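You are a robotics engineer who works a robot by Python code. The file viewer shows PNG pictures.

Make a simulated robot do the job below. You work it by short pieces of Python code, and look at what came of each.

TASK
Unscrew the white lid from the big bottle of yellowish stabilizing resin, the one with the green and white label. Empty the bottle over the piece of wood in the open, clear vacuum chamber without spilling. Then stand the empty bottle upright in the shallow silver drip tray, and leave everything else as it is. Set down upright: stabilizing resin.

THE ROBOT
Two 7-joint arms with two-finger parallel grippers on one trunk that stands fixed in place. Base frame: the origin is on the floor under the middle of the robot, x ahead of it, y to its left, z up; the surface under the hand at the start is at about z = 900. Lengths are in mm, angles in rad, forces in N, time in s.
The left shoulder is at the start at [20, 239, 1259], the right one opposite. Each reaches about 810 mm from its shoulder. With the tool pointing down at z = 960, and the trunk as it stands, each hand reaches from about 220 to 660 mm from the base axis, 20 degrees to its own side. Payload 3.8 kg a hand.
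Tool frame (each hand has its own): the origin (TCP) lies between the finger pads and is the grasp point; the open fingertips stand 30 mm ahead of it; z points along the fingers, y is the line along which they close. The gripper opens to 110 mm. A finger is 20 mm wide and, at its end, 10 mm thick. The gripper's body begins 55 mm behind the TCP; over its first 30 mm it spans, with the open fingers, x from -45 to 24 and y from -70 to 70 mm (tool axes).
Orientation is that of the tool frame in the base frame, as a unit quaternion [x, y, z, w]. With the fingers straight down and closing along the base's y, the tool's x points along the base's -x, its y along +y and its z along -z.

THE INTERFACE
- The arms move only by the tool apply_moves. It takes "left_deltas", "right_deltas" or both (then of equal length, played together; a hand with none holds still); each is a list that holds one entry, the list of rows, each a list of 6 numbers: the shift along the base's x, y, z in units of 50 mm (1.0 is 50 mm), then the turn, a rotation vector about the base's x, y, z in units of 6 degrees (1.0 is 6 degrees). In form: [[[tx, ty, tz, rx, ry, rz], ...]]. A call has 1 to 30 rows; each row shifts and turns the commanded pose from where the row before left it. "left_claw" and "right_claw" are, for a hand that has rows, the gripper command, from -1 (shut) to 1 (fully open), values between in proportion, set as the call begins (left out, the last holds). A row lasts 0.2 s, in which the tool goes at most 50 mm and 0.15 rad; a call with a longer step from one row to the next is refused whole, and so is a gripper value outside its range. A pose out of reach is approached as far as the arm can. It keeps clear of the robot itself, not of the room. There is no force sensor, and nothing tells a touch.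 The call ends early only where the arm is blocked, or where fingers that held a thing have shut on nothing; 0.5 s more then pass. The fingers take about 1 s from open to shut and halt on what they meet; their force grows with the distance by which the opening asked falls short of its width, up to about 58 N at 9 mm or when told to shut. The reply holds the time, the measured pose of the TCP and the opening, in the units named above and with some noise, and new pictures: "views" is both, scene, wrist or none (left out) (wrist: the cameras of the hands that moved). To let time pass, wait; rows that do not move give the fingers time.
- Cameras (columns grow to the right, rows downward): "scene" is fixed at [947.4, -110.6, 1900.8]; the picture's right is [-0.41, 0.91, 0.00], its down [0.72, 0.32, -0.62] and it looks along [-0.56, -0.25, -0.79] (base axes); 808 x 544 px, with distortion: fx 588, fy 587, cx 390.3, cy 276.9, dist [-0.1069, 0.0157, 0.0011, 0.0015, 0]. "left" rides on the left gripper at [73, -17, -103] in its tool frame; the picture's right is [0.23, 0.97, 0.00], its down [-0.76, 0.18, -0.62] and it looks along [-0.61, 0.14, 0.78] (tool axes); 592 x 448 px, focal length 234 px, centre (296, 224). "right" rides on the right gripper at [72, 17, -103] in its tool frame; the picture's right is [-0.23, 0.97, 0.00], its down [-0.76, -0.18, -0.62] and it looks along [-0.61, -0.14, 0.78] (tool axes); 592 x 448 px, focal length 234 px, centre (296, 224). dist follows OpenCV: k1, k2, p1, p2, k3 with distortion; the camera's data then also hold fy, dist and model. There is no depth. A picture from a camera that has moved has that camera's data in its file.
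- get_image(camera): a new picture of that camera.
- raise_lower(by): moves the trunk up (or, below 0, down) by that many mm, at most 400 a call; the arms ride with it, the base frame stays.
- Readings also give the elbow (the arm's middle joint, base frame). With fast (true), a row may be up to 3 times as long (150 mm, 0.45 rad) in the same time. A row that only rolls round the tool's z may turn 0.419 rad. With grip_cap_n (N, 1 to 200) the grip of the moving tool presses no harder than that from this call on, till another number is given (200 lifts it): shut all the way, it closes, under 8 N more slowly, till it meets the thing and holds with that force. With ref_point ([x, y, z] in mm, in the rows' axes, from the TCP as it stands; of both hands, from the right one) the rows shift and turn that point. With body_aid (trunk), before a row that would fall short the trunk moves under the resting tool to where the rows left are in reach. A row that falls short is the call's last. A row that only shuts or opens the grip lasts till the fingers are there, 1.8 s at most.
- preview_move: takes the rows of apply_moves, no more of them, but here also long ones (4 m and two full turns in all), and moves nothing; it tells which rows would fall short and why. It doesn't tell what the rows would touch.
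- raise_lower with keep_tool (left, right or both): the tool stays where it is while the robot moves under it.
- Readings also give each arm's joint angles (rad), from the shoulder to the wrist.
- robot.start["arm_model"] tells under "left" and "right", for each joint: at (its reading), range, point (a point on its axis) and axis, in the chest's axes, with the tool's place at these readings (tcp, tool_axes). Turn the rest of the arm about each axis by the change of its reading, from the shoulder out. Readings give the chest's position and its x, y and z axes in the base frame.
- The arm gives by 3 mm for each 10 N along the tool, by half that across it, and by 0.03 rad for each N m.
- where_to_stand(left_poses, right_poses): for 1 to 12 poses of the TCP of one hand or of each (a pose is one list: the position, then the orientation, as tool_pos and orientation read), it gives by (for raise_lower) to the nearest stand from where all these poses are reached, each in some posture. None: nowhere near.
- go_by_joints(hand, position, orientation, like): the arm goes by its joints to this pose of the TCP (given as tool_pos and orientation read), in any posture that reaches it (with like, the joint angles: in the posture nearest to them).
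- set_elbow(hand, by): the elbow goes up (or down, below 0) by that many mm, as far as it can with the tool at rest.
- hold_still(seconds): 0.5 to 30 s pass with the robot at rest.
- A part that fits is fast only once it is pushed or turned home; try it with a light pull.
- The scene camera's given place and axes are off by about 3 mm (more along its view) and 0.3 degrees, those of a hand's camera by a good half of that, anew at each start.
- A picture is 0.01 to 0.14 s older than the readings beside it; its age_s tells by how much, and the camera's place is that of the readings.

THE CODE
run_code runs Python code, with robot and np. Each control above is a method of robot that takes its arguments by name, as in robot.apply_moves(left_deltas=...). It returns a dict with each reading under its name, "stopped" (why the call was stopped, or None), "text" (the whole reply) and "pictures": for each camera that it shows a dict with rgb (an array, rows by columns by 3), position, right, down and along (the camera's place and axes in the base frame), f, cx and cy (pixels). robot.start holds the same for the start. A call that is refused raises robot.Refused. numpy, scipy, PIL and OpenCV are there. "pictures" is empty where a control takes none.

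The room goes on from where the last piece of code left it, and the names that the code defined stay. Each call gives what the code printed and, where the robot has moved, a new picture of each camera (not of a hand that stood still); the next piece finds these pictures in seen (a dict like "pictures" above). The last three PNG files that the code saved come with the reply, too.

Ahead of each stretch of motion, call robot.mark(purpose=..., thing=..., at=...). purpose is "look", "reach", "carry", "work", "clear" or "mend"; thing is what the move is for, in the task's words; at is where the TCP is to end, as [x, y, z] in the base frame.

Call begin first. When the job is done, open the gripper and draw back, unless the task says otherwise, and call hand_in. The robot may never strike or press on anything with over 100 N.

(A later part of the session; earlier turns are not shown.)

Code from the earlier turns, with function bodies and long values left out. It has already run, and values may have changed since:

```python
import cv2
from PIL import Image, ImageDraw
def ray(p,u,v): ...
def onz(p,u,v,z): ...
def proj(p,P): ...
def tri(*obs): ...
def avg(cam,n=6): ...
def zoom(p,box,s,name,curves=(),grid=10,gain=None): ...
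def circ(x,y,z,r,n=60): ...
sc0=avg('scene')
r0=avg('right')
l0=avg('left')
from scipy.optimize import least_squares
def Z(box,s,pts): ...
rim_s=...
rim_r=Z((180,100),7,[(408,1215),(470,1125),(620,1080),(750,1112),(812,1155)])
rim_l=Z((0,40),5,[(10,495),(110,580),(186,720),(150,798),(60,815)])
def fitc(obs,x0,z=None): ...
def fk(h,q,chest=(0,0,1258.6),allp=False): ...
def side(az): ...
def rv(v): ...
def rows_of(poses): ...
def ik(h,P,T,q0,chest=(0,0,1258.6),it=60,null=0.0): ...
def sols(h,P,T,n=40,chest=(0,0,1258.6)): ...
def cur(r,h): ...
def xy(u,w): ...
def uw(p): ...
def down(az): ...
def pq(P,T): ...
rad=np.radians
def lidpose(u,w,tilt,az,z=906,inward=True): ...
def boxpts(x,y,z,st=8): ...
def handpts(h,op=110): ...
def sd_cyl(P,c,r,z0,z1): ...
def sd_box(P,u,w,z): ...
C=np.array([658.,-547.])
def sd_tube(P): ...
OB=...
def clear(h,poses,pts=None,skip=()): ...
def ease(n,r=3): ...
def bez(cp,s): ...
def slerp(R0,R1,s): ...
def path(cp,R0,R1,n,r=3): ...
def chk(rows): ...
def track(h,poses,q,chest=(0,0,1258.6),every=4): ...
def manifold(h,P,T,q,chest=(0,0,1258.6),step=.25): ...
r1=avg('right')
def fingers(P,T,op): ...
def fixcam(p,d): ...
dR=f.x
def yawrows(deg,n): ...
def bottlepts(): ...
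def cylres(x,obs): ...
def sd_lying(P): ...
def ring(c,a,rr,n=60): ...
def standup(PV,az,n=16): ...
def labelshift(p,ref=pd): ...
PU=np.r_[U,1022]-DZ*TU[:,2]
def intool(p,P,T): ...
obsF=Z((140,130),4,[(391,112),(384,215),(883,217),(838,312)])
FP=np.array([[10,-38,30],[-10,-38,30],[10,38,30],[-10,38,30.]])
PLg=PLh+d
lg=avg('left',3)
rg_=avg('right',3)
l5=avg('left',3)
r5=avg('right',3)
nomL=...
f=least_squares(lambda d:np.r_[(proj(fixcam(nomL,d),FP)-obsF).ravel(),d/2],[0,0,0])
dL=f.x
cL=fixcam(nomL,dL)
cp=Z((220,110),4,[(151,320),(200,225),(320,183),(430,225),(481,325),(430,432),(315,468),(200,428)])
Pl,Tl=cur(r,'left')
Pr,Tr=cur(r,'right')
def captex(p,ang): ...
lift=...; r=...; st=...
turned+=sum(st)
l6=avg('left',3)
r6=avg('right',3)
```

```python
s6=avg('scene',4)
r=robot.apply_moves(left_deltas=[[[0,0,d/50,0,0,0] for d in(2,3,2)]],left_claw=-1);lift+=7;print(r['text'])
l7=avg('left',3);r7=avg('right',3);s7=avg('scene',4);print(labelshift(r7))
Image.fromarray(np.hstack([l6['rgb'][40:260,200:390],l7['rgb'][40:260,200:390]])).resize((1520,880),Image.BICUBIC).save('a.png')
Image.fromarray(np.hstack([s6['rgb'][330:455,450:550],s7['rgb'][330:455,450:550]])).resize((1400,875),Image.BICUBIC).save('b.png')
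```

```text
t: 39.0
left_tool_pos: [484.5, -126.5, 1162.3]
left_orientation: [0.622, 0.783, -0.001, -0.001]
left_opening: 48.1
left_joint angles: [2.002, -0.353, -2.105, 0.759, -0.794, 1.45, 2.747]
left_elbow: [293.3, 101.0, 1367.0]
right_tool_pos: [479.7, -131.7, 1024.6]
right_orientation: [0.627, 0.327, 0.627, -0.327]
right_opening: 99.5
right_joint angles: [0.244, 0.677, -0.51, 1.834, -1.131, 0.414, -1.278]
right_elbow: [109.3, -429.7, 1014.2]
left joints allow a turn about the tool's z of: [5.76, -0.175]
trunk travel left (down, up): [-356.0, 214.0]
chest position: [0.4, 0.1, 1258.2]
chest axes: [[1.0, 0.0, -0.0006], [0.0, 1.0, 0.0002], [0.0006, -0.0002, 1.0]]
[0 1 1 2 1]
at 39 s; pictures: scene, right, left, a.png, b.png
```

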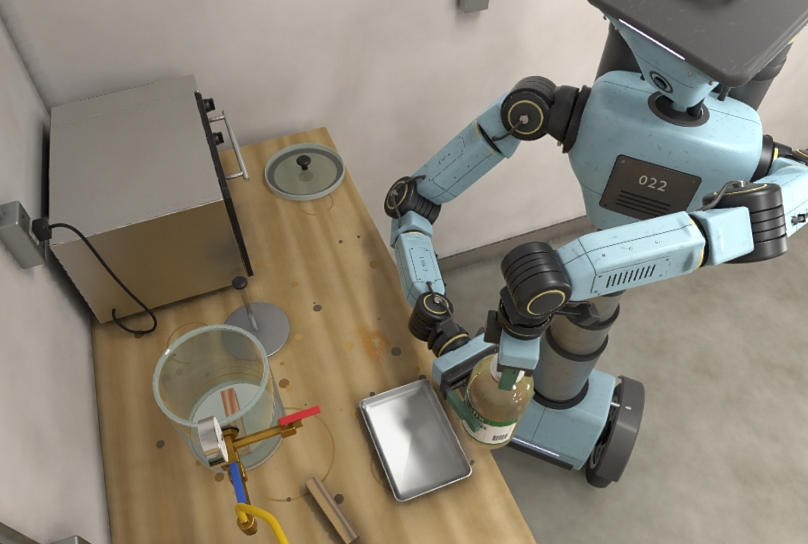

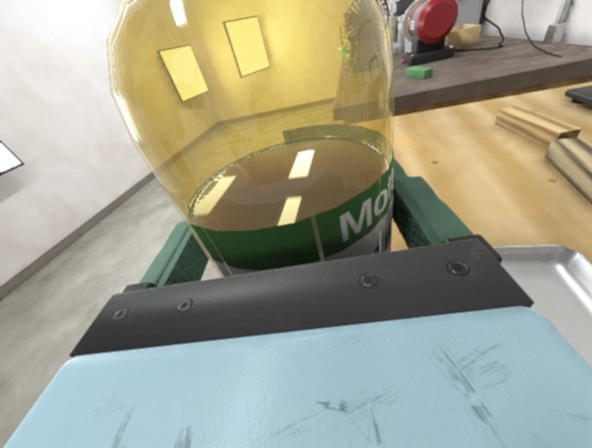

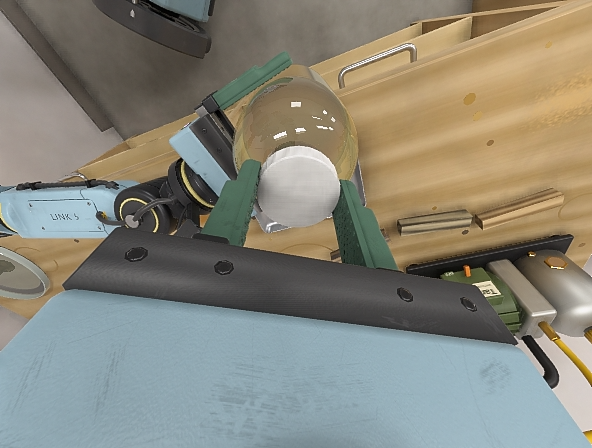

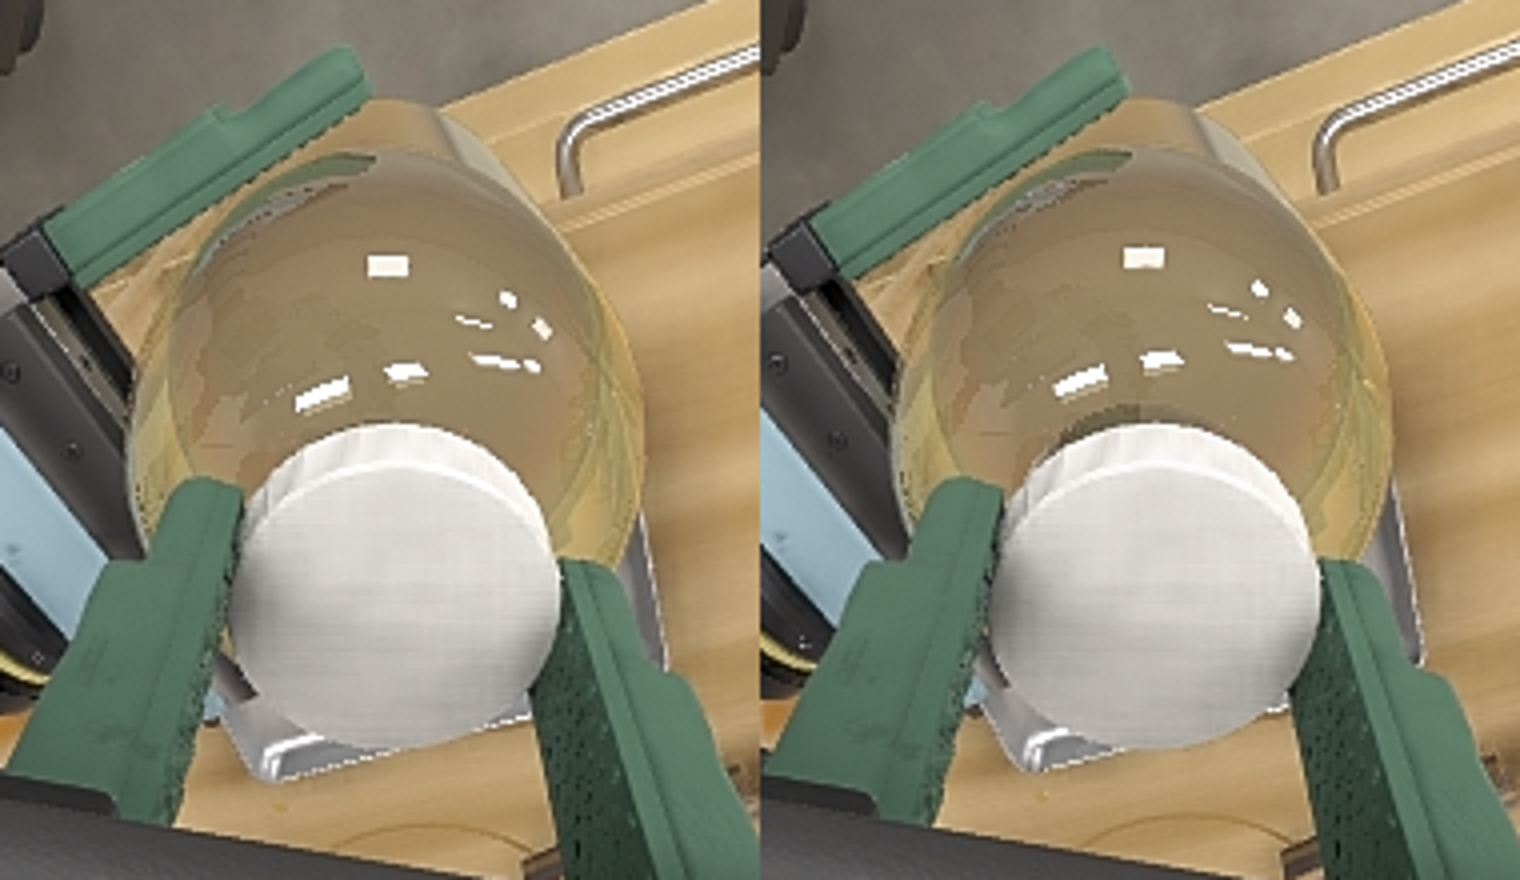

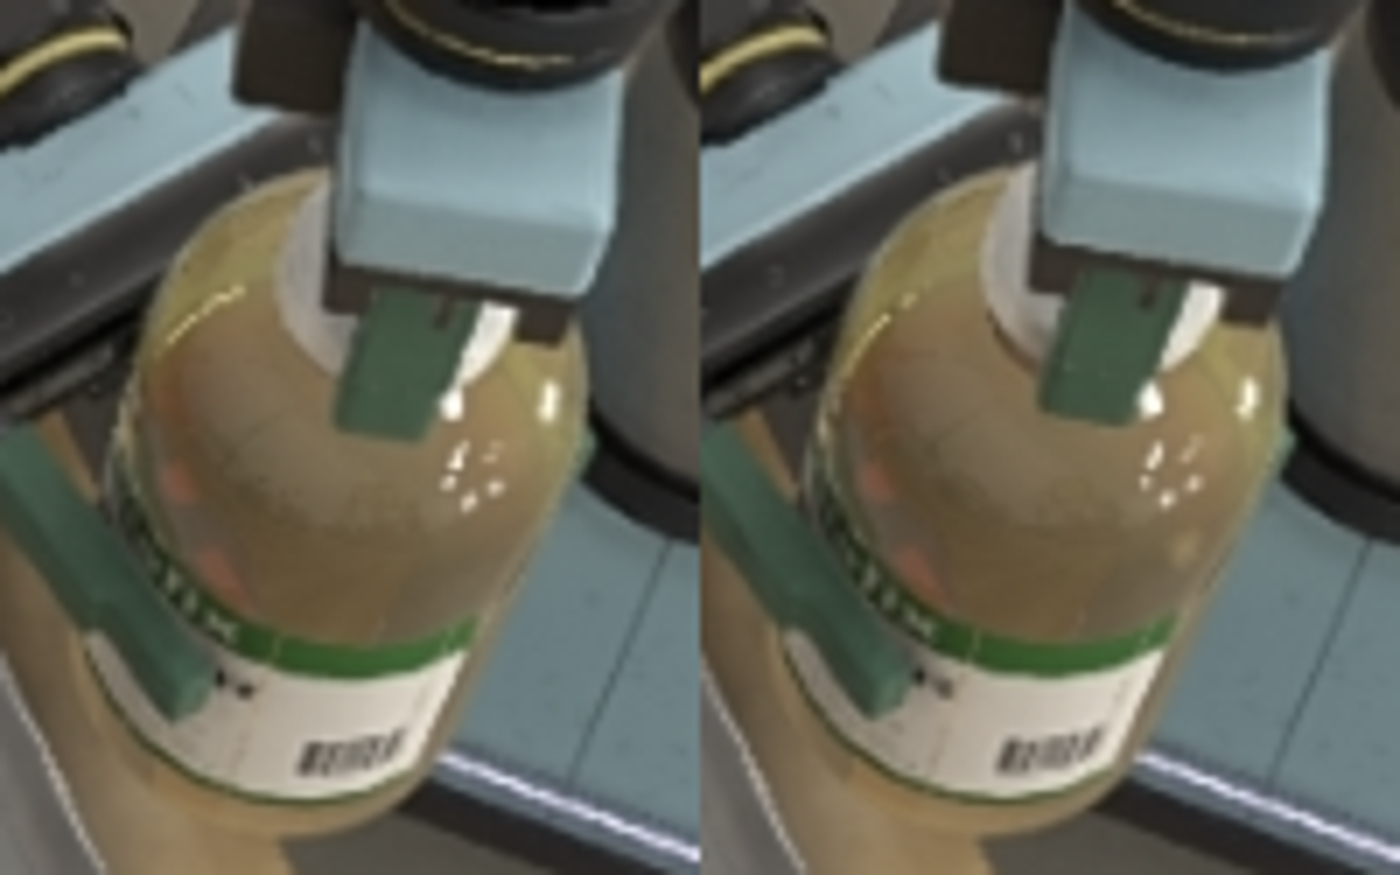

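```python
Pr,Tr=cur(r,'right');cb=(Pr+Tr@[0,0,5])[:2]
OB['bottle']=lambda P:np.minimum(np.minimum(sd_cyl(P,cb,51,930,1105),sd_cyl(P,cb,24,930,1134)),sd_cyl(P,cb,68,1012,1036))
PL1=PLg+[0,0,lift];TL1=down(rad(133+turned))
CAPP=np.vstack([circ(-1,0,z,25,48) for z in(19,33)])
def lidset(u,w,tilt,azx,zlow=900.):
    az=rad(azx)+np.pi;ax=np.array([np.sin(az),-np.cos(az),0])
    T=rv(ax*rad(tilt))@down(rad(azx))
    P=np.r_[xy(u,w),0]-T@[-1,0,26];P[2]+=zlow-(CAPP@T.T+P)[:,2].min()
    return P,T
def lidpath(P,T,n=20):
    ss=ease(n,3);pp=bez([PL1,PL1+[0,0,45],PL1+[0,0,50],[P[0]+10,P[1]+45,1230],P+[0,15,120],P],ss)
    return [(p,slerp(TL1,T,np.clip((s-.12)/.8,0,1))) for p,s in zip(pp,ss)]
for u_,w_ in((385,487),(400,487),(415,487)):
  for tilt in(20,24,28):
    for azx in(103,112):
        P,T=lidset(u_,w_,tilt,azx,893);ps=lidpath(P,T)
        t=robot.preview_move(left_deltas=[rows_of(ps)])['text'];c=clear('left',ps[6:],handpts('left',48))
        print(u_,w_,tilt,azx,c['bottle'],c['tray'],t[:130])
```

```text
385 487 20 103 (8, 12) (33, 14) left hand would fall short: row 10, 15, 17, 18, 19 (row 10: the arm is stretched; short by 12.0 mm and 0.017 rad; no clear posture
385 487 20 112 (6, 13) (29, 14) left hand would fall short: row 17, 18, 19 (row 17: the arm is stretched; short by 12.0 mm and 0.017 rad; the last pose is in reac
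385 487 24 103 (11, 12) (33, 14) left hand would fall short: row 16, 18, 19 (row 16: the arm is stretched; short by 11.0 mm and 0.017 rad; the last pose is in reac
385 487 24 112 (7, 12) (29, 14) left hand would fall short: row 19 (row 19: the arm is stretched; short by 4.0 mm and 0.0 rad; the last pose is in reach with the 
385 487 28 103 (13, 12) (33, 14) left hand would fall short: row 18, 19 (row 18: the arm is stretched; short by 10.0 mm and 0.0 rad; the last pose is in reach with
385 487 28 112 (8, 12) (29, 14) every row is in reach
400 487 20 103 (23, 12) (46, 14) left hand would fall short: row 9, 12, 18, 19 (row 9: joint 2 at its end (1 is at the shoulder); short by 12.0 mm and 0.017 rad; n
400 487 20 112 (20, 14) (43, 14) left hand would fall short: row 10, 17, 18, 19 (row 10: joint 2 at its end (1 is at the shoulder); short by 12.0 mm and 0.017 rad;
400 487 24 103 (26, 12) (46, 14) left hand would fall short: row 11, 16, 18, 19 (row 11: the arm is stretched; short by 12.0 mm and 0.017 rad; the last pose is in 
400 487 24 112 (21, 12) (43, 14) left hand would fall short: row 18, 19 (row 18: the arm is stretched; short by 18.0 mm and 0.0 rad; the last pose is in reach with
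400 487 28 103 (28, 12) (46, 14) left hand would fall short: row 16, 18, 19 (row 16: the arm is stretched; short by 12.0 mm and 0.017 rad; the last pose is in reac
400 487 28 112 (22, 12) (43, 14) every row is in reach
415 487 20 103 (34, 0) (60, 14) left hand would fall short: row 8, 10, 15, 18, 20 (row 8: joint 2, 3 at its end (1 is at the shoulder); short by 12.0 mm and 0.017
415 487 20 112 (34, 0) (57, 14) left hand would fall short: row 9, 11, 17, 18, 19 (row 9: joint 2 at its end (1 is at the shoulder); short by 12.0 mm and 0.017 ra
415 487 24 103 (34, 0) (60, 14) left hand would fall short: row 10, 15, 18, 19 (row 10: the arm is stretched; short by 24.0 mm and 0.035 rad; no clear posture rea
415 487 24 112 (34, 0) (57, 14) left hand would fall short: row 13, 18, 20 (row 13: the arm is stretched; short by 24.0 mm and 0.035 rad; the last pose is in reac
415 487 28 103 (35, 0) (60, 14) left hand would fall short: row 12, 17, 18, 19 (row 12: the arm is stretched; short by 24.0 mm and 0.035 rad; the last pose is in 
415 487 28 112 (34, 0) (57, 14) left hand would fall short: row 18, 19 (row 18: the arm is stretched; short by 10.0 mm and 0.0 rad; the last pose is in reach with
at 39 s; pictures: scene
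```

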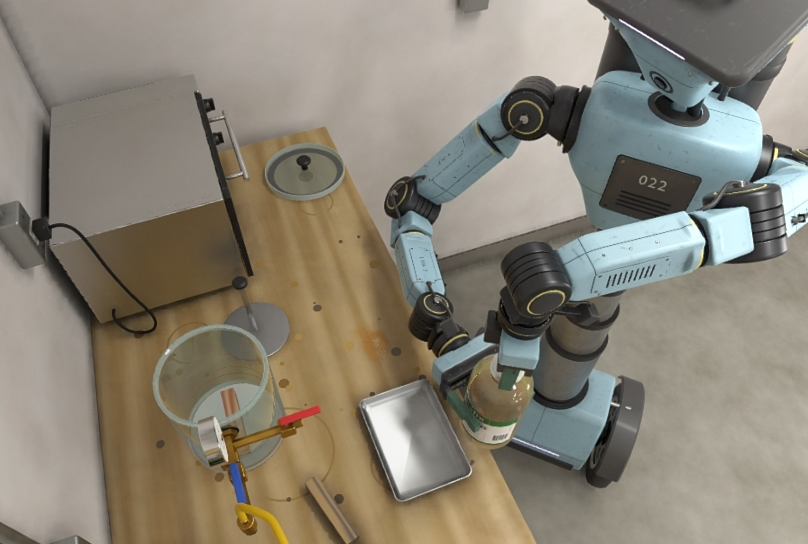

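```python
PL2=np.array([497,-95,1212.])
pL=path([PL1,PL1+[0,0,30],PL1+[0,0,45],PL2],TL1,TL1,7,3)
robot.mark(purpose='carry',thing='white lid',at=[float(v) for v in PL2])
r=robot.apply_moves(left_deltas=[rows_of(pL)],left_claw=-1);print(r['text'])
print(labelshift(avg('right',2)))
rim_r1=Z((230,20),6,[(418,393),(520,412),(700,378),(880,320),(975,258),(900,257),(740,282),(560,330)])
print('rim',fitc([(sc0,rim_s),(fixcam(r0,dR),rim_r)],[630,-560,1100,80]))
def rimres(x):
    out=[]
    for p,pts in[(sc0,rim_s),(fixcam(r0,dR),rim_r),(fixcam(r1,dR),rim_r1),(fixcam(l0,dL),rim_l)]:
        q=proj(p,circ(*x,1500));out+=[np.linalg.norm(q-uv,axis=1).min() for uv in pts]
    return out
f=least_squares(rimres,[658,-547,1096,87],diff_step=1e-4);print(f.x,np.abs(f.fun).max())
print('wood',onz(sc0,226.5,389,928),onz(sc0,243,453,928))
def handpts2(h,op):
    s=17 if h=='right' else -17
    return np.vstack([boxpts((-10,10),(op/2,op/2+15),(-55,30),5),boxpts((-10,10),(-op/2-15,-op/2),(-55,30),5),boxpts((-28,28),(-70,70),(-120,-55),6),boxpts((-68,-28),(-22,22),(-125,-65)),boxpts((30,100),(s-20,s+20),(-135,-88),6)]+[circ(0,0,z,48,24) for z in range(-235,-119,12)])
HP=handpts2('right',100)
prof=[(x,50) for x in np.arange(-90,72,4)]+[(75,48),(80,44),(85,38),(89,28),(92,23),(100,23),(109,23)]
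BP=np.vstack([circ(0,5.5,x,rr,48)[:,[2,0,1]] for x,rr in prof])
LIP=np.array([108.5,21,5.5])
# volume the bottle can hold against tilt
gx,gy,gz=np.meshgrid(np.arange(-86,108.5,1.5),np.arange(-47,47,1.5),np.arange(-47,47,1.5),indexing='ij')
m=np.hypot(gy,gz)<np.interp(gx,[p[0] for p in prof],[p[1]-3.5 for p in prof]);gx,gy=gx[m],gy[m]
print('V0',(gx<21).sum()*1.5**3/1000,[(a,round(((gx-108.5)*np.cos(rad(a))-(gy-19.5)*np.sin(rad(a))<0).sum()*1.5**3/1000)) for a in(60,70,75,80,85,90,95,100,110,120,135,150)])
from scipy.interpolate import PchipInterpolator as PI
TH=[50,65,78,90,105,120,140,160]
fo=PI(TH,[-52,-42,-36,-32,-26,-18,-12,-10]);fz=PI(TH,[1188,1170,1155,1143,1133,1126,1122,1122]);fa=PI(TH,[40,40,40,40,38,35,32,30])
def pourpose(th):
    T0=side(rad(float(fa(th))));T=T0@rv([0,0,rad(th)])
    return np.r_[C,float(fz(th))]+float(fo(th))*T0[:,1]-T@LIP,T
for th in(50,60,70,80,90,100,110,125,140,160):
    P,T=pourpose(th);c=clear('right',[(P,T)],np.vstack([HP,BP]),skip=('bottle','chlid','table','tray'))
    print(th,P.round(),{k:v[0] for k,v in c.items()},round(np.linalg.norm(P-190*T[:,2]-[20,-239,1259])))
```

```text
t: 41.0
left_tool_pos: [497.2, -94.5, 1211.1]
left_orientation: [0.622, 0.783, -0.001, -0.001]
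left_opening: 48.1
left_joint angles: [2.066, -0.281, -2.077, 0.75, -0.782, 1.536, 2.69]
left_elbow: [293.8, 121.7, 1388.4]
right_tool_pos: [479.7, -131.7, 1024.6]
right_orientation: [0.627, 0.327, 0.627, -0.326]
right_opening: 99.5
right_joint angles: [0.244, 0.677, -0.51, 1.834, -1.131, 0.414, -1.278]
right_elbow: [109.3, -429.7, 1014.2]
left joints allow a turn about the tool's z of: [5.76, -0.349]
trunk travel left (down, up): [-356.0, 214.0]
chest position: [0.3, 0.2, 1258.2]
chest axes: [[1.0, 0.0, -0.0005], [0.0, 1.0, 0.0001], [0.0005, -0.0001, 1.0]]
[0 1 1 2 1]
rim (array([ 658.274, -545.799, 1095.738,   87.319]), np.float64(2.7885126927252344))
[ 657.519 -545.937 1094.574   87.532] 2.305065464825442
wood [ 614.456 -590.803  928.   ] [ 706.891 -496.294  928.   ]
V0 734.832 [(60, 1012), (70, 863), (75, 729), (80, 577), (85, 422), (90, 273), (95, 150), (100, 64), (110, 15), (120, 2), (135, 0), (150, 0)]
50 [ 558. -437. 1134.] {'oven': 83, 'handle': 136, 'plunger': 47, 'chamber': 8, 'valve': 39, 'gauge': 87} 522
60 [ 558. -436. 1140.] {'oven': 84, 'handle': 136, 'plunger': 51, 'chamber': 16, 'valve': 43, 'gauge': 84} 520
70 [ 558. -437. 1147.] {'oven': 83, 'handle': 136, 'plunger': 56, 'chamber': 16, 'valve': 48, 'gauge': 81} 519
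80 [ 560. -439. 1155.] {'oven': 83, 'handle': 136, 'plunger': 59, 'chamber': 16, 'valve': 54, 'gauge': 78} 520
90 [ 563. -443. 1164.] {'oven': 82, 'handle': 135, 'plunger': 64, 'chamber': 17, 'valve': 60, 'gauge': 74} 523
100 [ 571. -448. 1175.] {'oven': 84, 'handle': 137, 'plunger': 67, 'chamber': 19, 'valve': 61, 'gauge': 67} 527
110 [ 582. -456. 1187.] {'oven': 86, 'handle': 140, 'plunger': 65, 'chamber': 23, 'valve': 63, 'gauge': 59} 533
125 [ 601. -473. 1204.] {'oven': 90, 'handle': 144, 'plunger': 65, 'chamber': 21, 'valve': 68, 'gauge': 49} 547
140 [ 619. -494. 1219.] {'oven': 91, 'handle': 146, 'plunger': 66, 'chamber': 22, 'valve': 73, 'gauge': 47} 565
160 [ 640. -526. 1231.] {'oven': 89, 'handle': 147, 'plunger': 72, 'chamber': 28, 'valve': 80, 'gauge': 48} 595
at 41 s; pictures: scene, left
```

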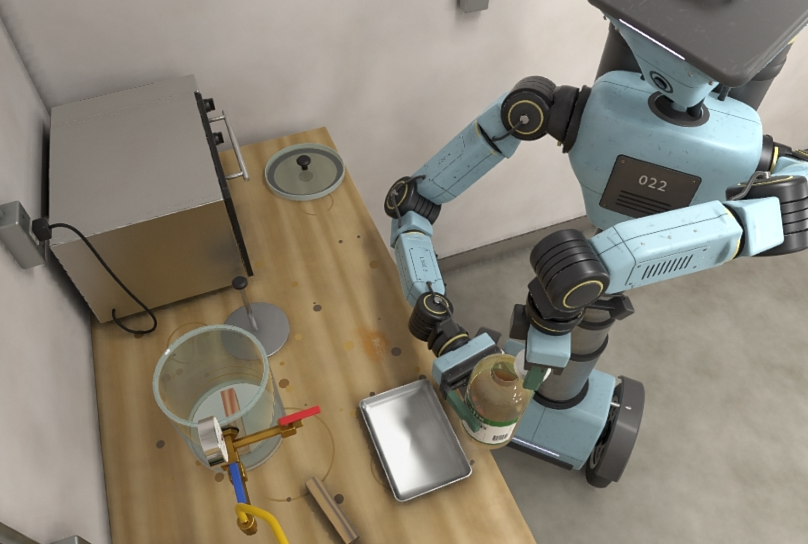

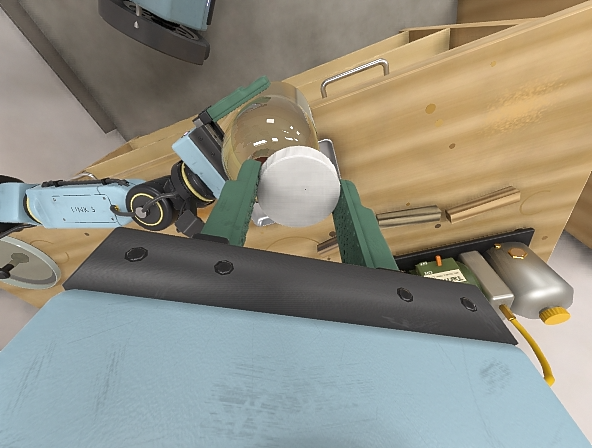

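```python
C=np.array([658,-546.]);ZR=1097
fz=PI(TH,[1198,1173,1156,1143,1133,1126,1122,1122])
def sm(x): x=np.clip(x,0,1);return x*x*(3-2*x)
P60,T60=pourpose(62)
N=26;ss=ease(N,6);k=np.arange(N+1)/N
pp=bez([PU,[470,-230,1035],[480,-365,1145],P60],ss)
pc_=[(p,side(rad(55-15*s))@rv([0,0,rad(62*sm((kk-.38)/.62))])) for p,s,kk in zip(pp,ss,k)]
rw=rows_of(pc_);print(chk(rw),clear('right',pc_,np.vstack([HP,BP]),skip=('bottle',)))
Pl,Tl=cur(r,'left');LH=np.vstack([handpts2('left',48),CAPP])@Tl.T+Pl
from scipy.spatial import cKDTree
kd=cKDTree(LH);print([round(kd.query(np.vstack([HP,BP])@T.T+P)[0].min()) for P,T in pc_[:12]])
print([(round(62*sm((kk-.38)/.62)),round(np.linalg.norm((P+T@LIP)[:2]-C))) for kk,(P,T) in list(zip(k,pc_))[15:]])
print(robot.preview_move(right_deltas=[rows_of(pc_+[pourpose(a) for a in(90,120,140,160)])])['text'])
s8=avg('scene',4);Pr,Tr=cur(r,'right')
zoom(s8,(460,340,550,455),9,'a.png',curves=[ring(Pr+Tr@[108.5,0,5.5],Tr[:,0],21)])
```

```text
(26, np.float64(16.75708751397779), np.float64(0.10105028619791355)) {'table': (32, 0), 'oven': (84, 26), 'handle': (136, 24), 'plunger': (55, 26), 'chamber': (19, 26), 'valve': (45, 26), 'gauge': (84, 26), 'tray': (19, 2), 'chlid': (324, 18)}
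[47, 47, 46, 45, 44, 46, 52, 62, 70, 77, 86, 96]
[(15, 233), (20, 210), (26, 186), (31, 162), (37, 139), (43, 116), (48, 95), (52, 77), (56, 62), (59, 52), (61, 46), (62, 44)]
every row is in reach
at 41 s; pictures: scene, a.png
```

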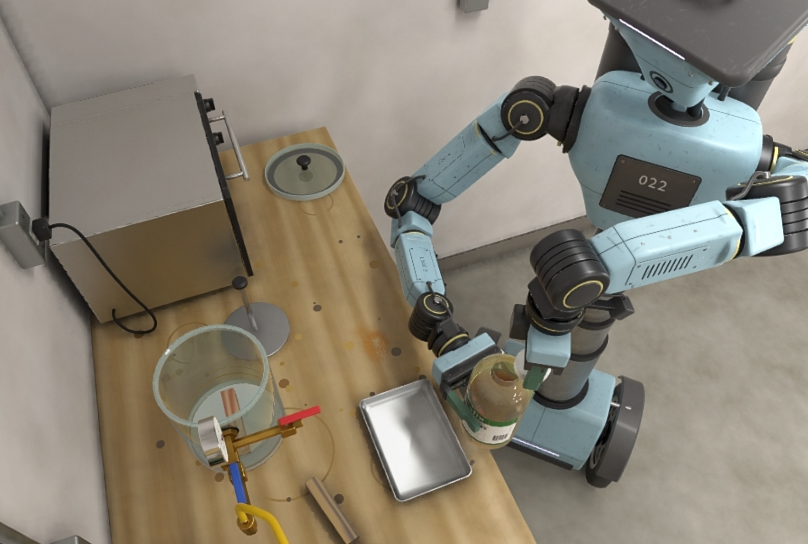

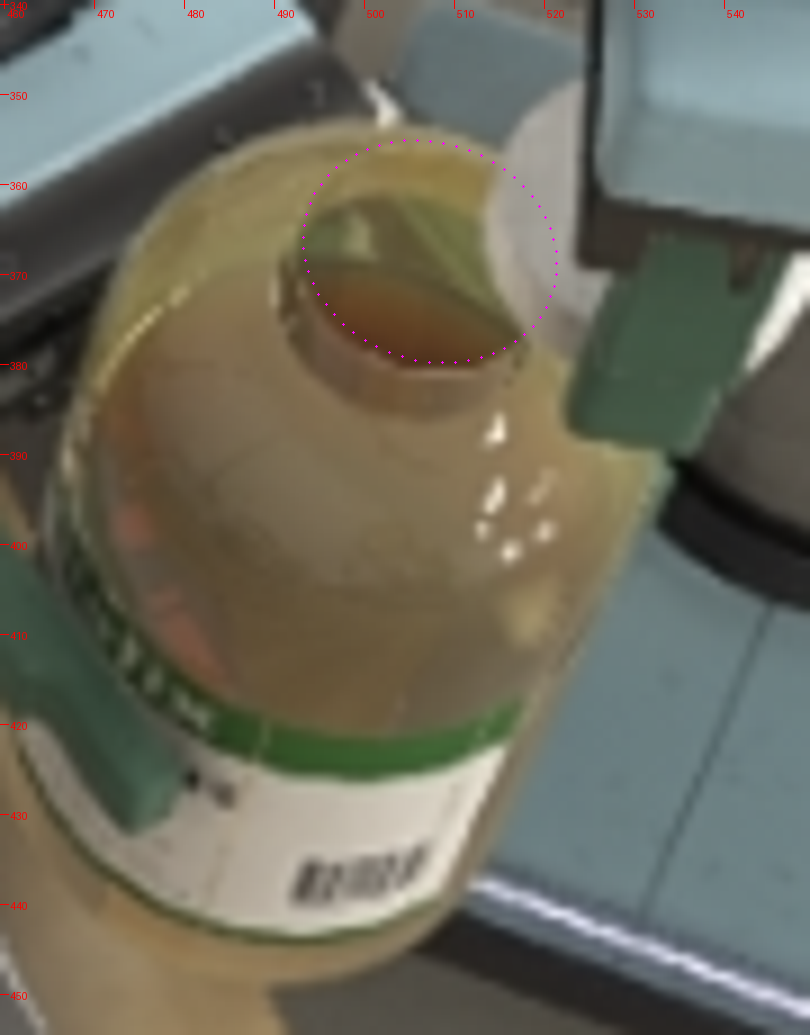

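```python
robot.mark(purpose='carry',thing='bottle of stabilizing resin',at=[float(v) for v in P60])
r=robot.apply_moves(right_deltas=[rw],right_claw=-1);print(P60);print(r['text'])
def showpour(p,name):
    Pr,Tr=cur(r,'right');L=Pr+Tr@LIP;print('lip',L,L[:2]-C)
    zoom(p,(140,270,370,490),5,name,curves=[ring(Pr+Tr@[108.5,0,5.5],Tr[:,0],21,24)])
showpour(avg('scene',3),'a.png');print(labelshift(avg('right',2)))
```

```text
[ 557.774 -435.112 1145.118]
t: 46.6
left_tool_pos: [496.7, -95.1, 1210.0]
left_orientation: [0.622, 0.783, -0.001, -0.001]
left_opening: 48.1
left_joint angles: [2.066, -0.283, -2.077, 0.75, -0.782, 1.536, 2.69]
left_elbow: [293.8, 121.7, 1388.4]
right_tool_pos: [558.1, -433.8, 1145.8]
right_orientation: [0.695, -0.132, 0.444, -0.55]
right_opening: 99.5
right_joint angles: [0.471, 1.101, -0.335, 1.379, -0.545, 0.73, -0.356]
right_elbow: [114.2, -522.6, 1133.7]
right joints allow a turn about the tool's z of: [3.84, -2.967]
trunk travel left (down, up): [-356.0, 214.0]
chest position: [0.5, -0.3, 1258.2]
chest axes: [[1.0, 0.0, -0.0007], [0.0, 1.0, 0.0005], [0.0007, -0.0005, 1.0]]
lip [ 630.64  -510.697 1178.484] [-27.36   35.303]
[1 2 3 3 1]
at 47 s; pictures: scene, right, a.png
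```

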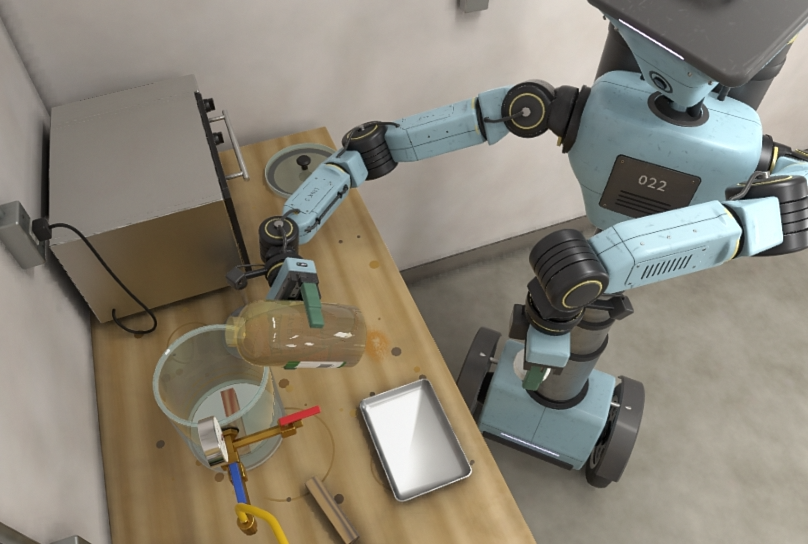

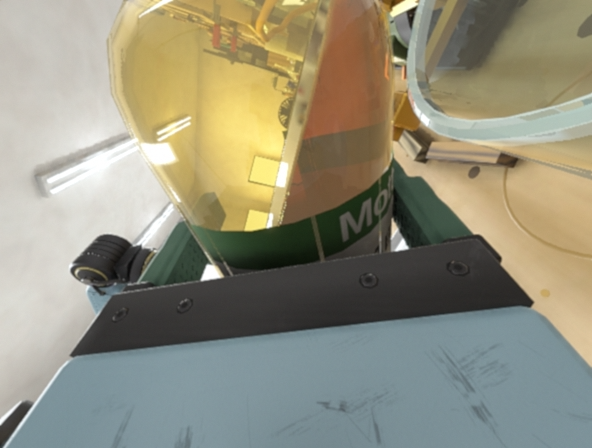

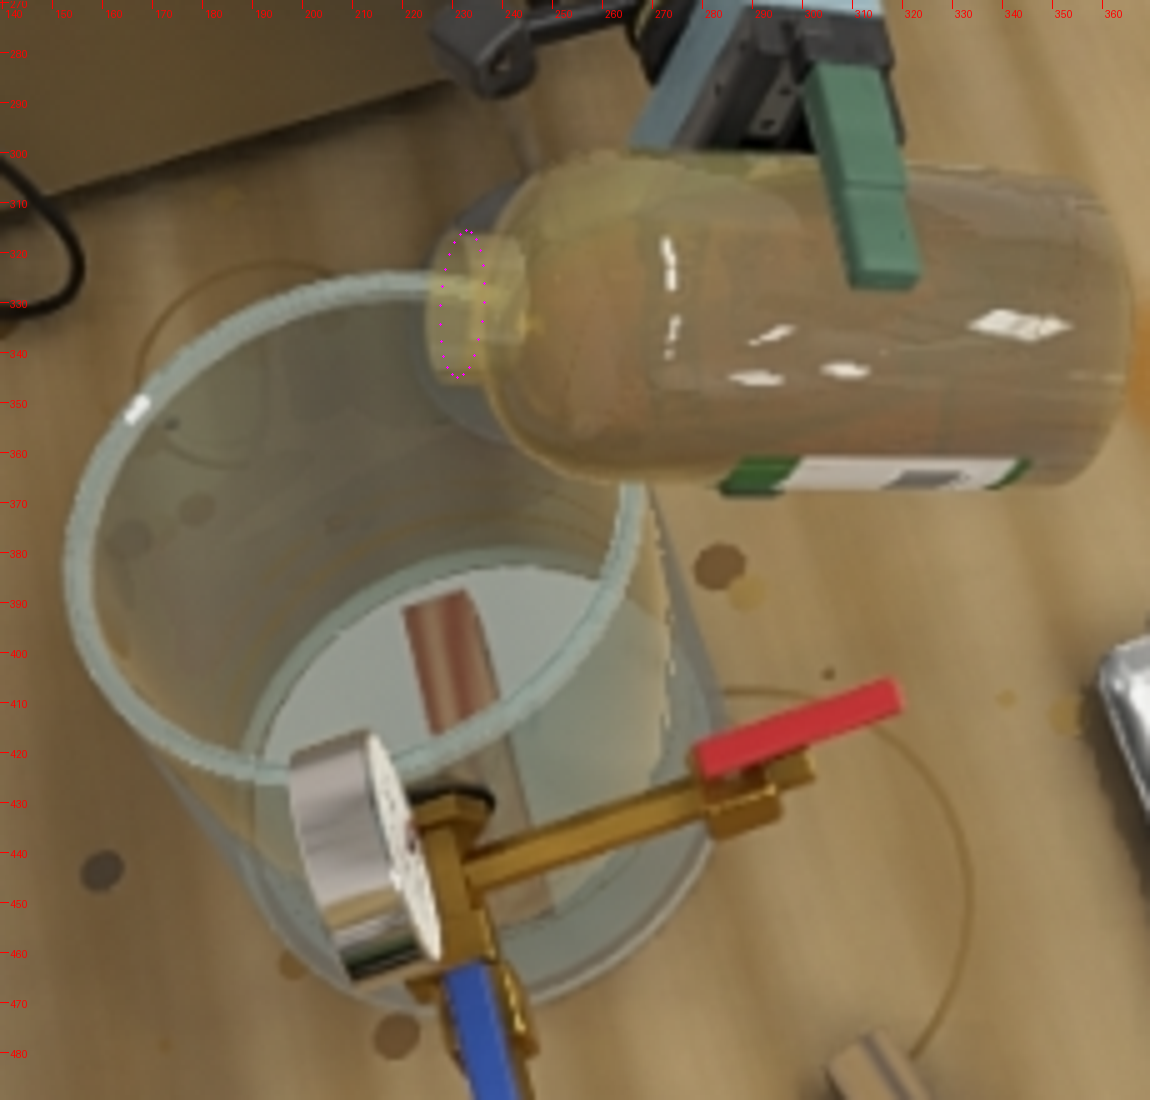

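```python
th=62.
def tip(steps,views='both'):
    global th,r
    ang=th+np.r_[0,np.cumsum(steps)]
    r=robot.apply_moves(right_deltas=[rows_of([pourpose(a) for a in ang])],right_claw=-1,views=views);th=ang[-1]
    print(th,r['t'],r['stopped'],r['right_tool_pos'],pourpose(th)[0],r['right_opening'],r['right_joint angles'])
robot.mark(purpose='work',thing='bottle of stabilizing resin',at=[float(v) for v in pourpose(140)[0]])
tip([1,1.8,2,2,1.8,1.5,1.1,.8]+[.5]*4+[.4]*10)
showpour(r['pictures']['scene'],'a.png');Image.fromarray(r['pictures']['right']['rgb']).save('b.png')
```

```text
80.0 51.8 None [559.3, -437.0, 1155.1] [ 560.09  -437.872 1155.465] 99.5 [0.525, 1.138, -0.412, 1.372, -0.475, 0.717, -0.068]
lip [ 634.596 -518.056 1153.093] [-23.404  27.944]
at 52 s; pictures: scene, right, a.png, b.png
```

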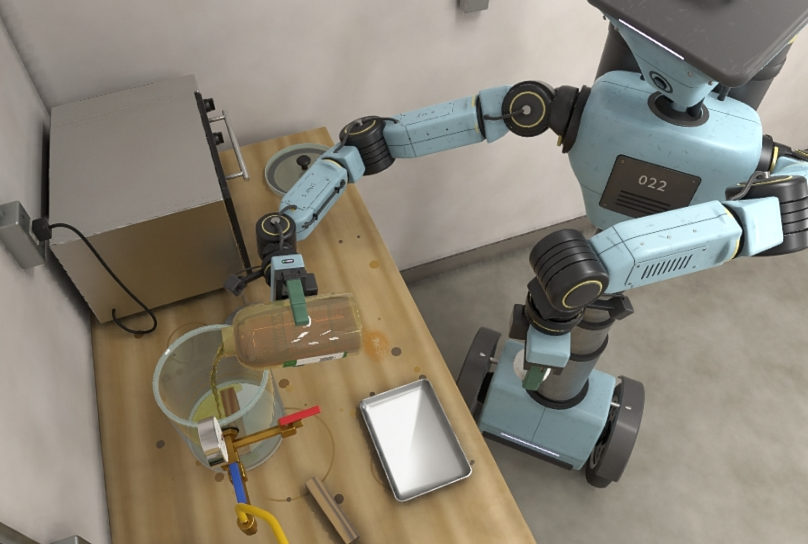

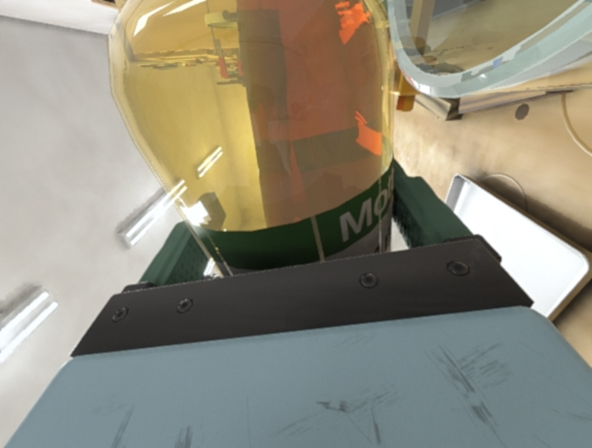

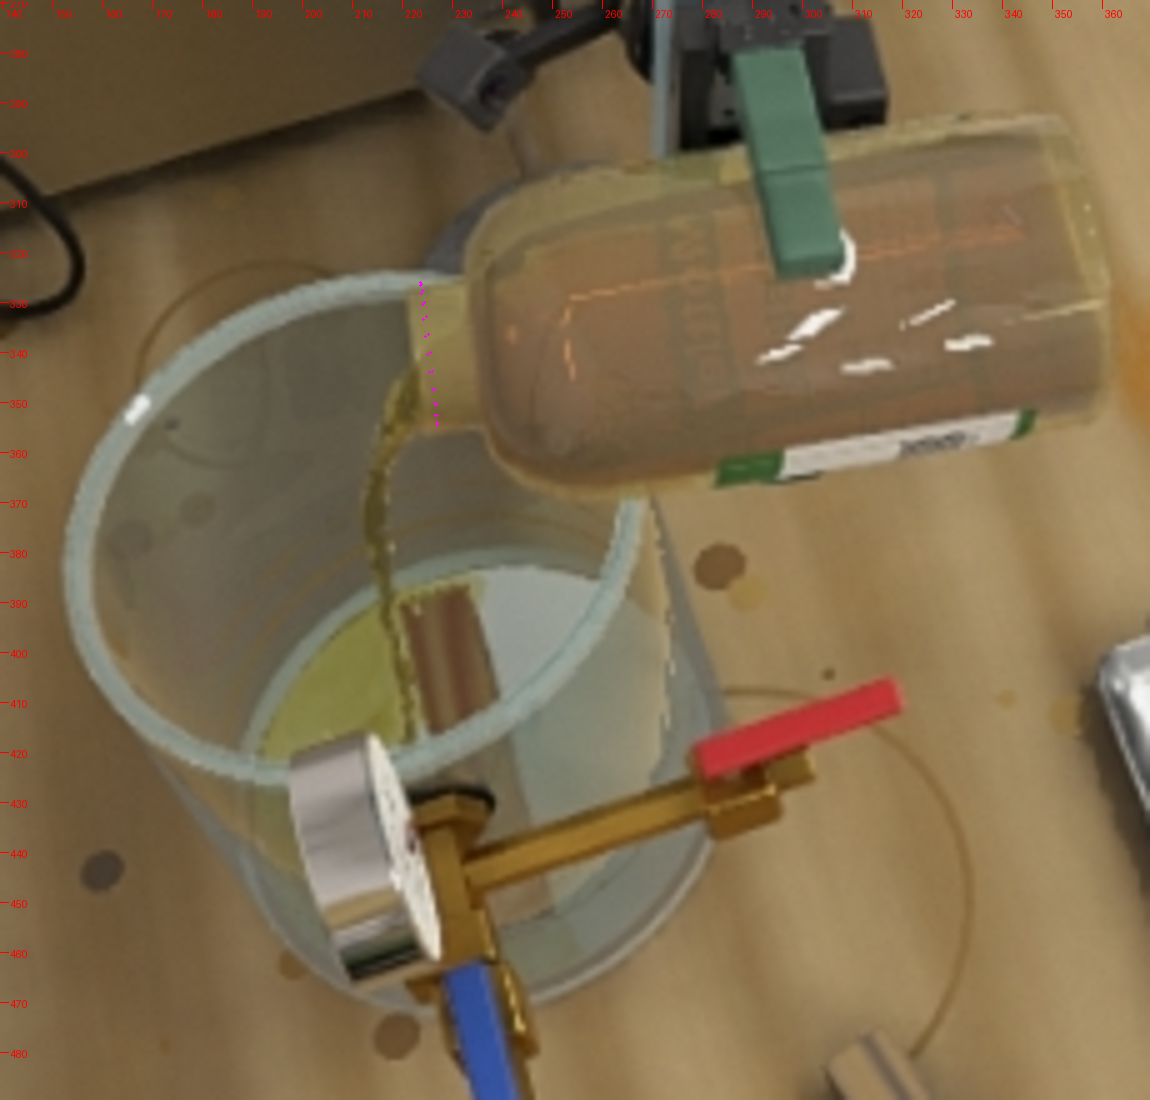

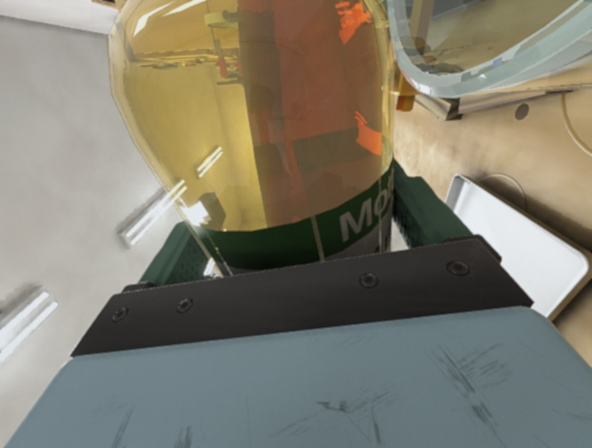

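```python
fo=PI([80,84,90,100,110,125,140,160],[float(fo(80)),-46,-47,-42,-32,-20,-12,-10])
tip([.3]*10+[.35]*10+[.4]*10)
showpour(r['pictures']['scene'],'a.png');Image.fromarray(r['pictures']['right']['rgb']).save('b.png')
```

```text
90.5 62.2 None [554.0, -429.2, 1165.6] [ 553.975 -430.567 1164.533] 99.4 [0.525, 1.183, -0.443, 1.428, -0.419, 0.675, 0.106]
lip [ 628.288 -508.159 1143.459] [-29.712  37.841]
at 62 s; pictures: scene, right, a.png, b.png
```

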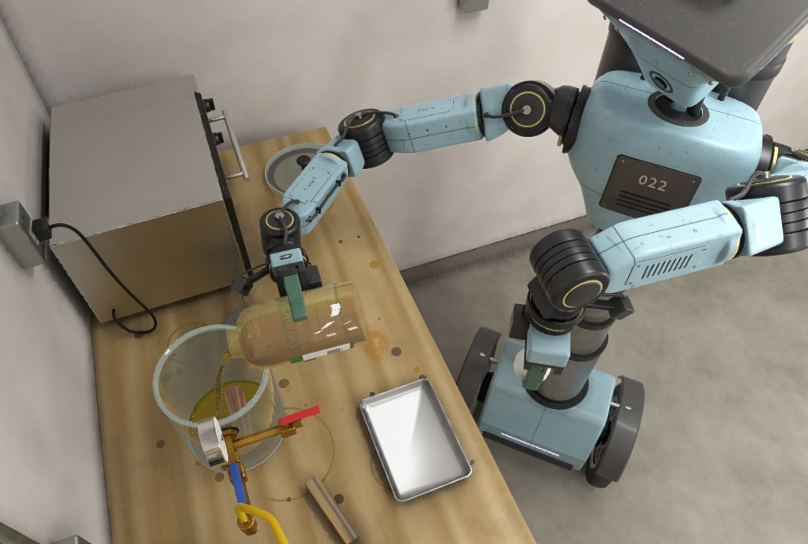

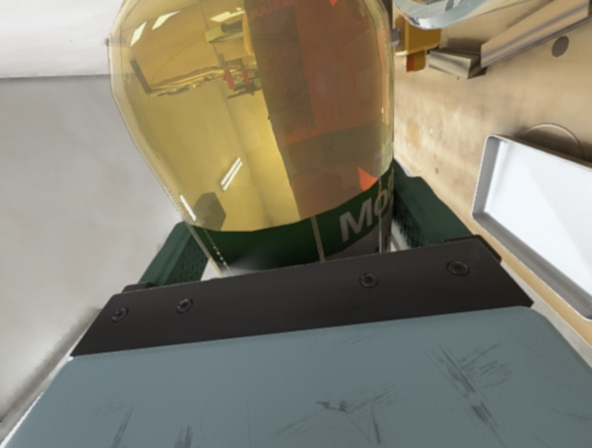

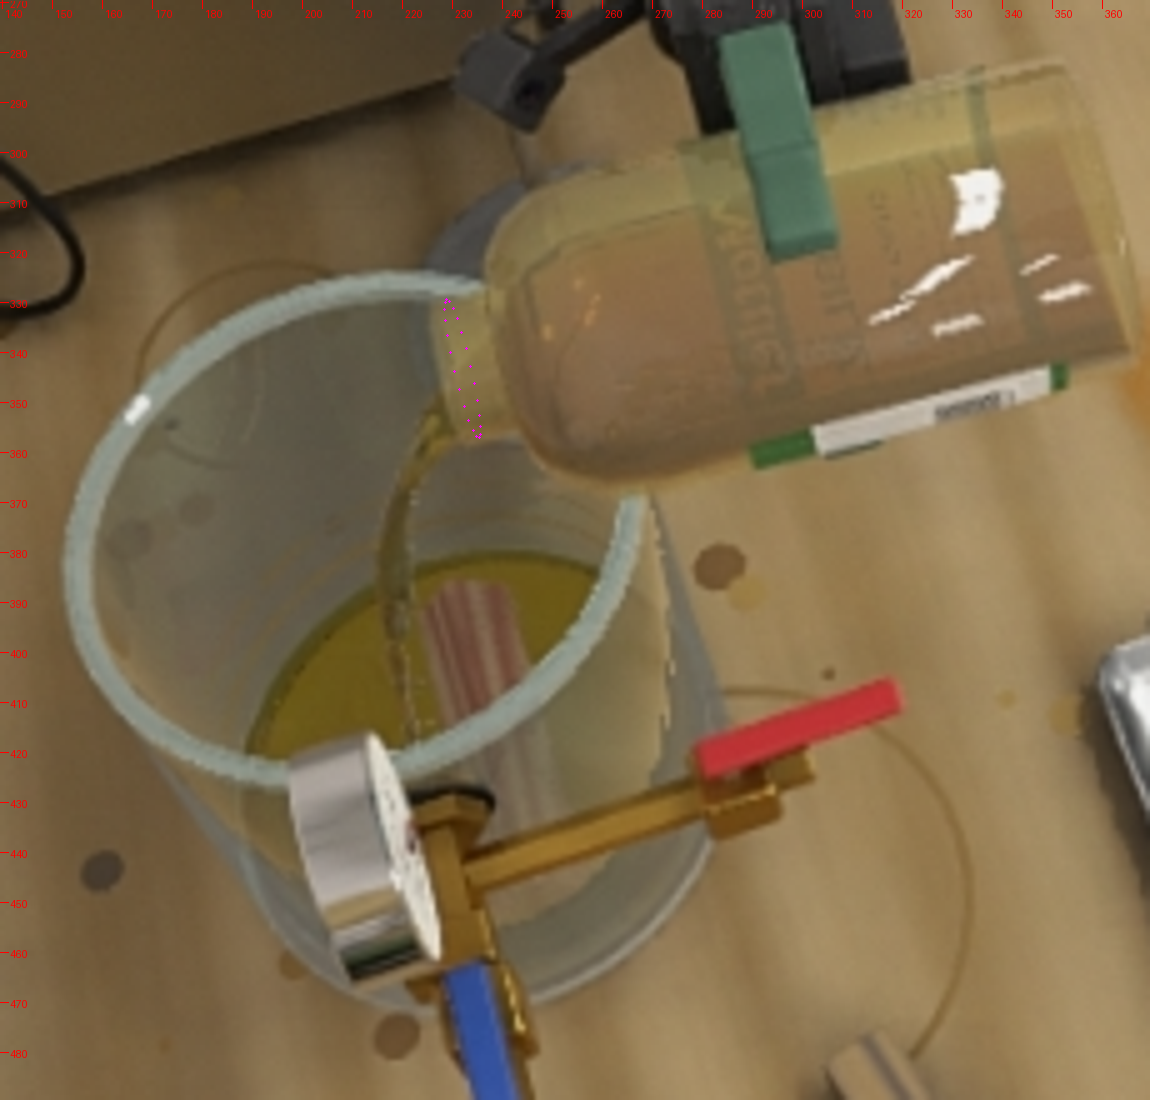

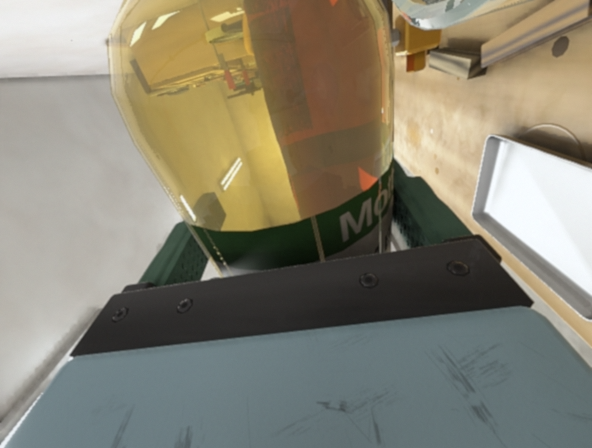

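```python
tip(list(np.linspace(.45,.6,15))+list(np.linspace(.62,1.4,15)));m1=r['pictures']
rem=140-th;st=np.r_[np.linspace(1.5,2.6,12),2.2,1.5,.7];st*=rem/st.sum()
tip(list(st))
showpour(r['pictures']['scene'],'a.png');zoom(m1['scene'],(140,250,370,490),4,'b.png');Image.fromarray(np.hstack([m1['right']['rgb'],r['pictures']['right']['rgb']])).save('c.png')
```

```text
113.525 72.8 None [582.0, -451.1, 1194.5] [ 582.535 -452.561 1191.074] 99.3 [0.754, 1.18, -0.618, 1.318, -0.433, 0.66, 0.562]
140.0 76.2 None [618.3, -492.7, 1221.2] [ 618.544 -493.236 1218.614] 99.3 [1.018, 1.115, -0.789, 1.073, -0.469, 0.719, 1.058]
lip [ 651.54  -534.502 1124.292] [-6.46  11.498]
at 76 s; pictures: scene, right, a.png, b.png, c.png
```

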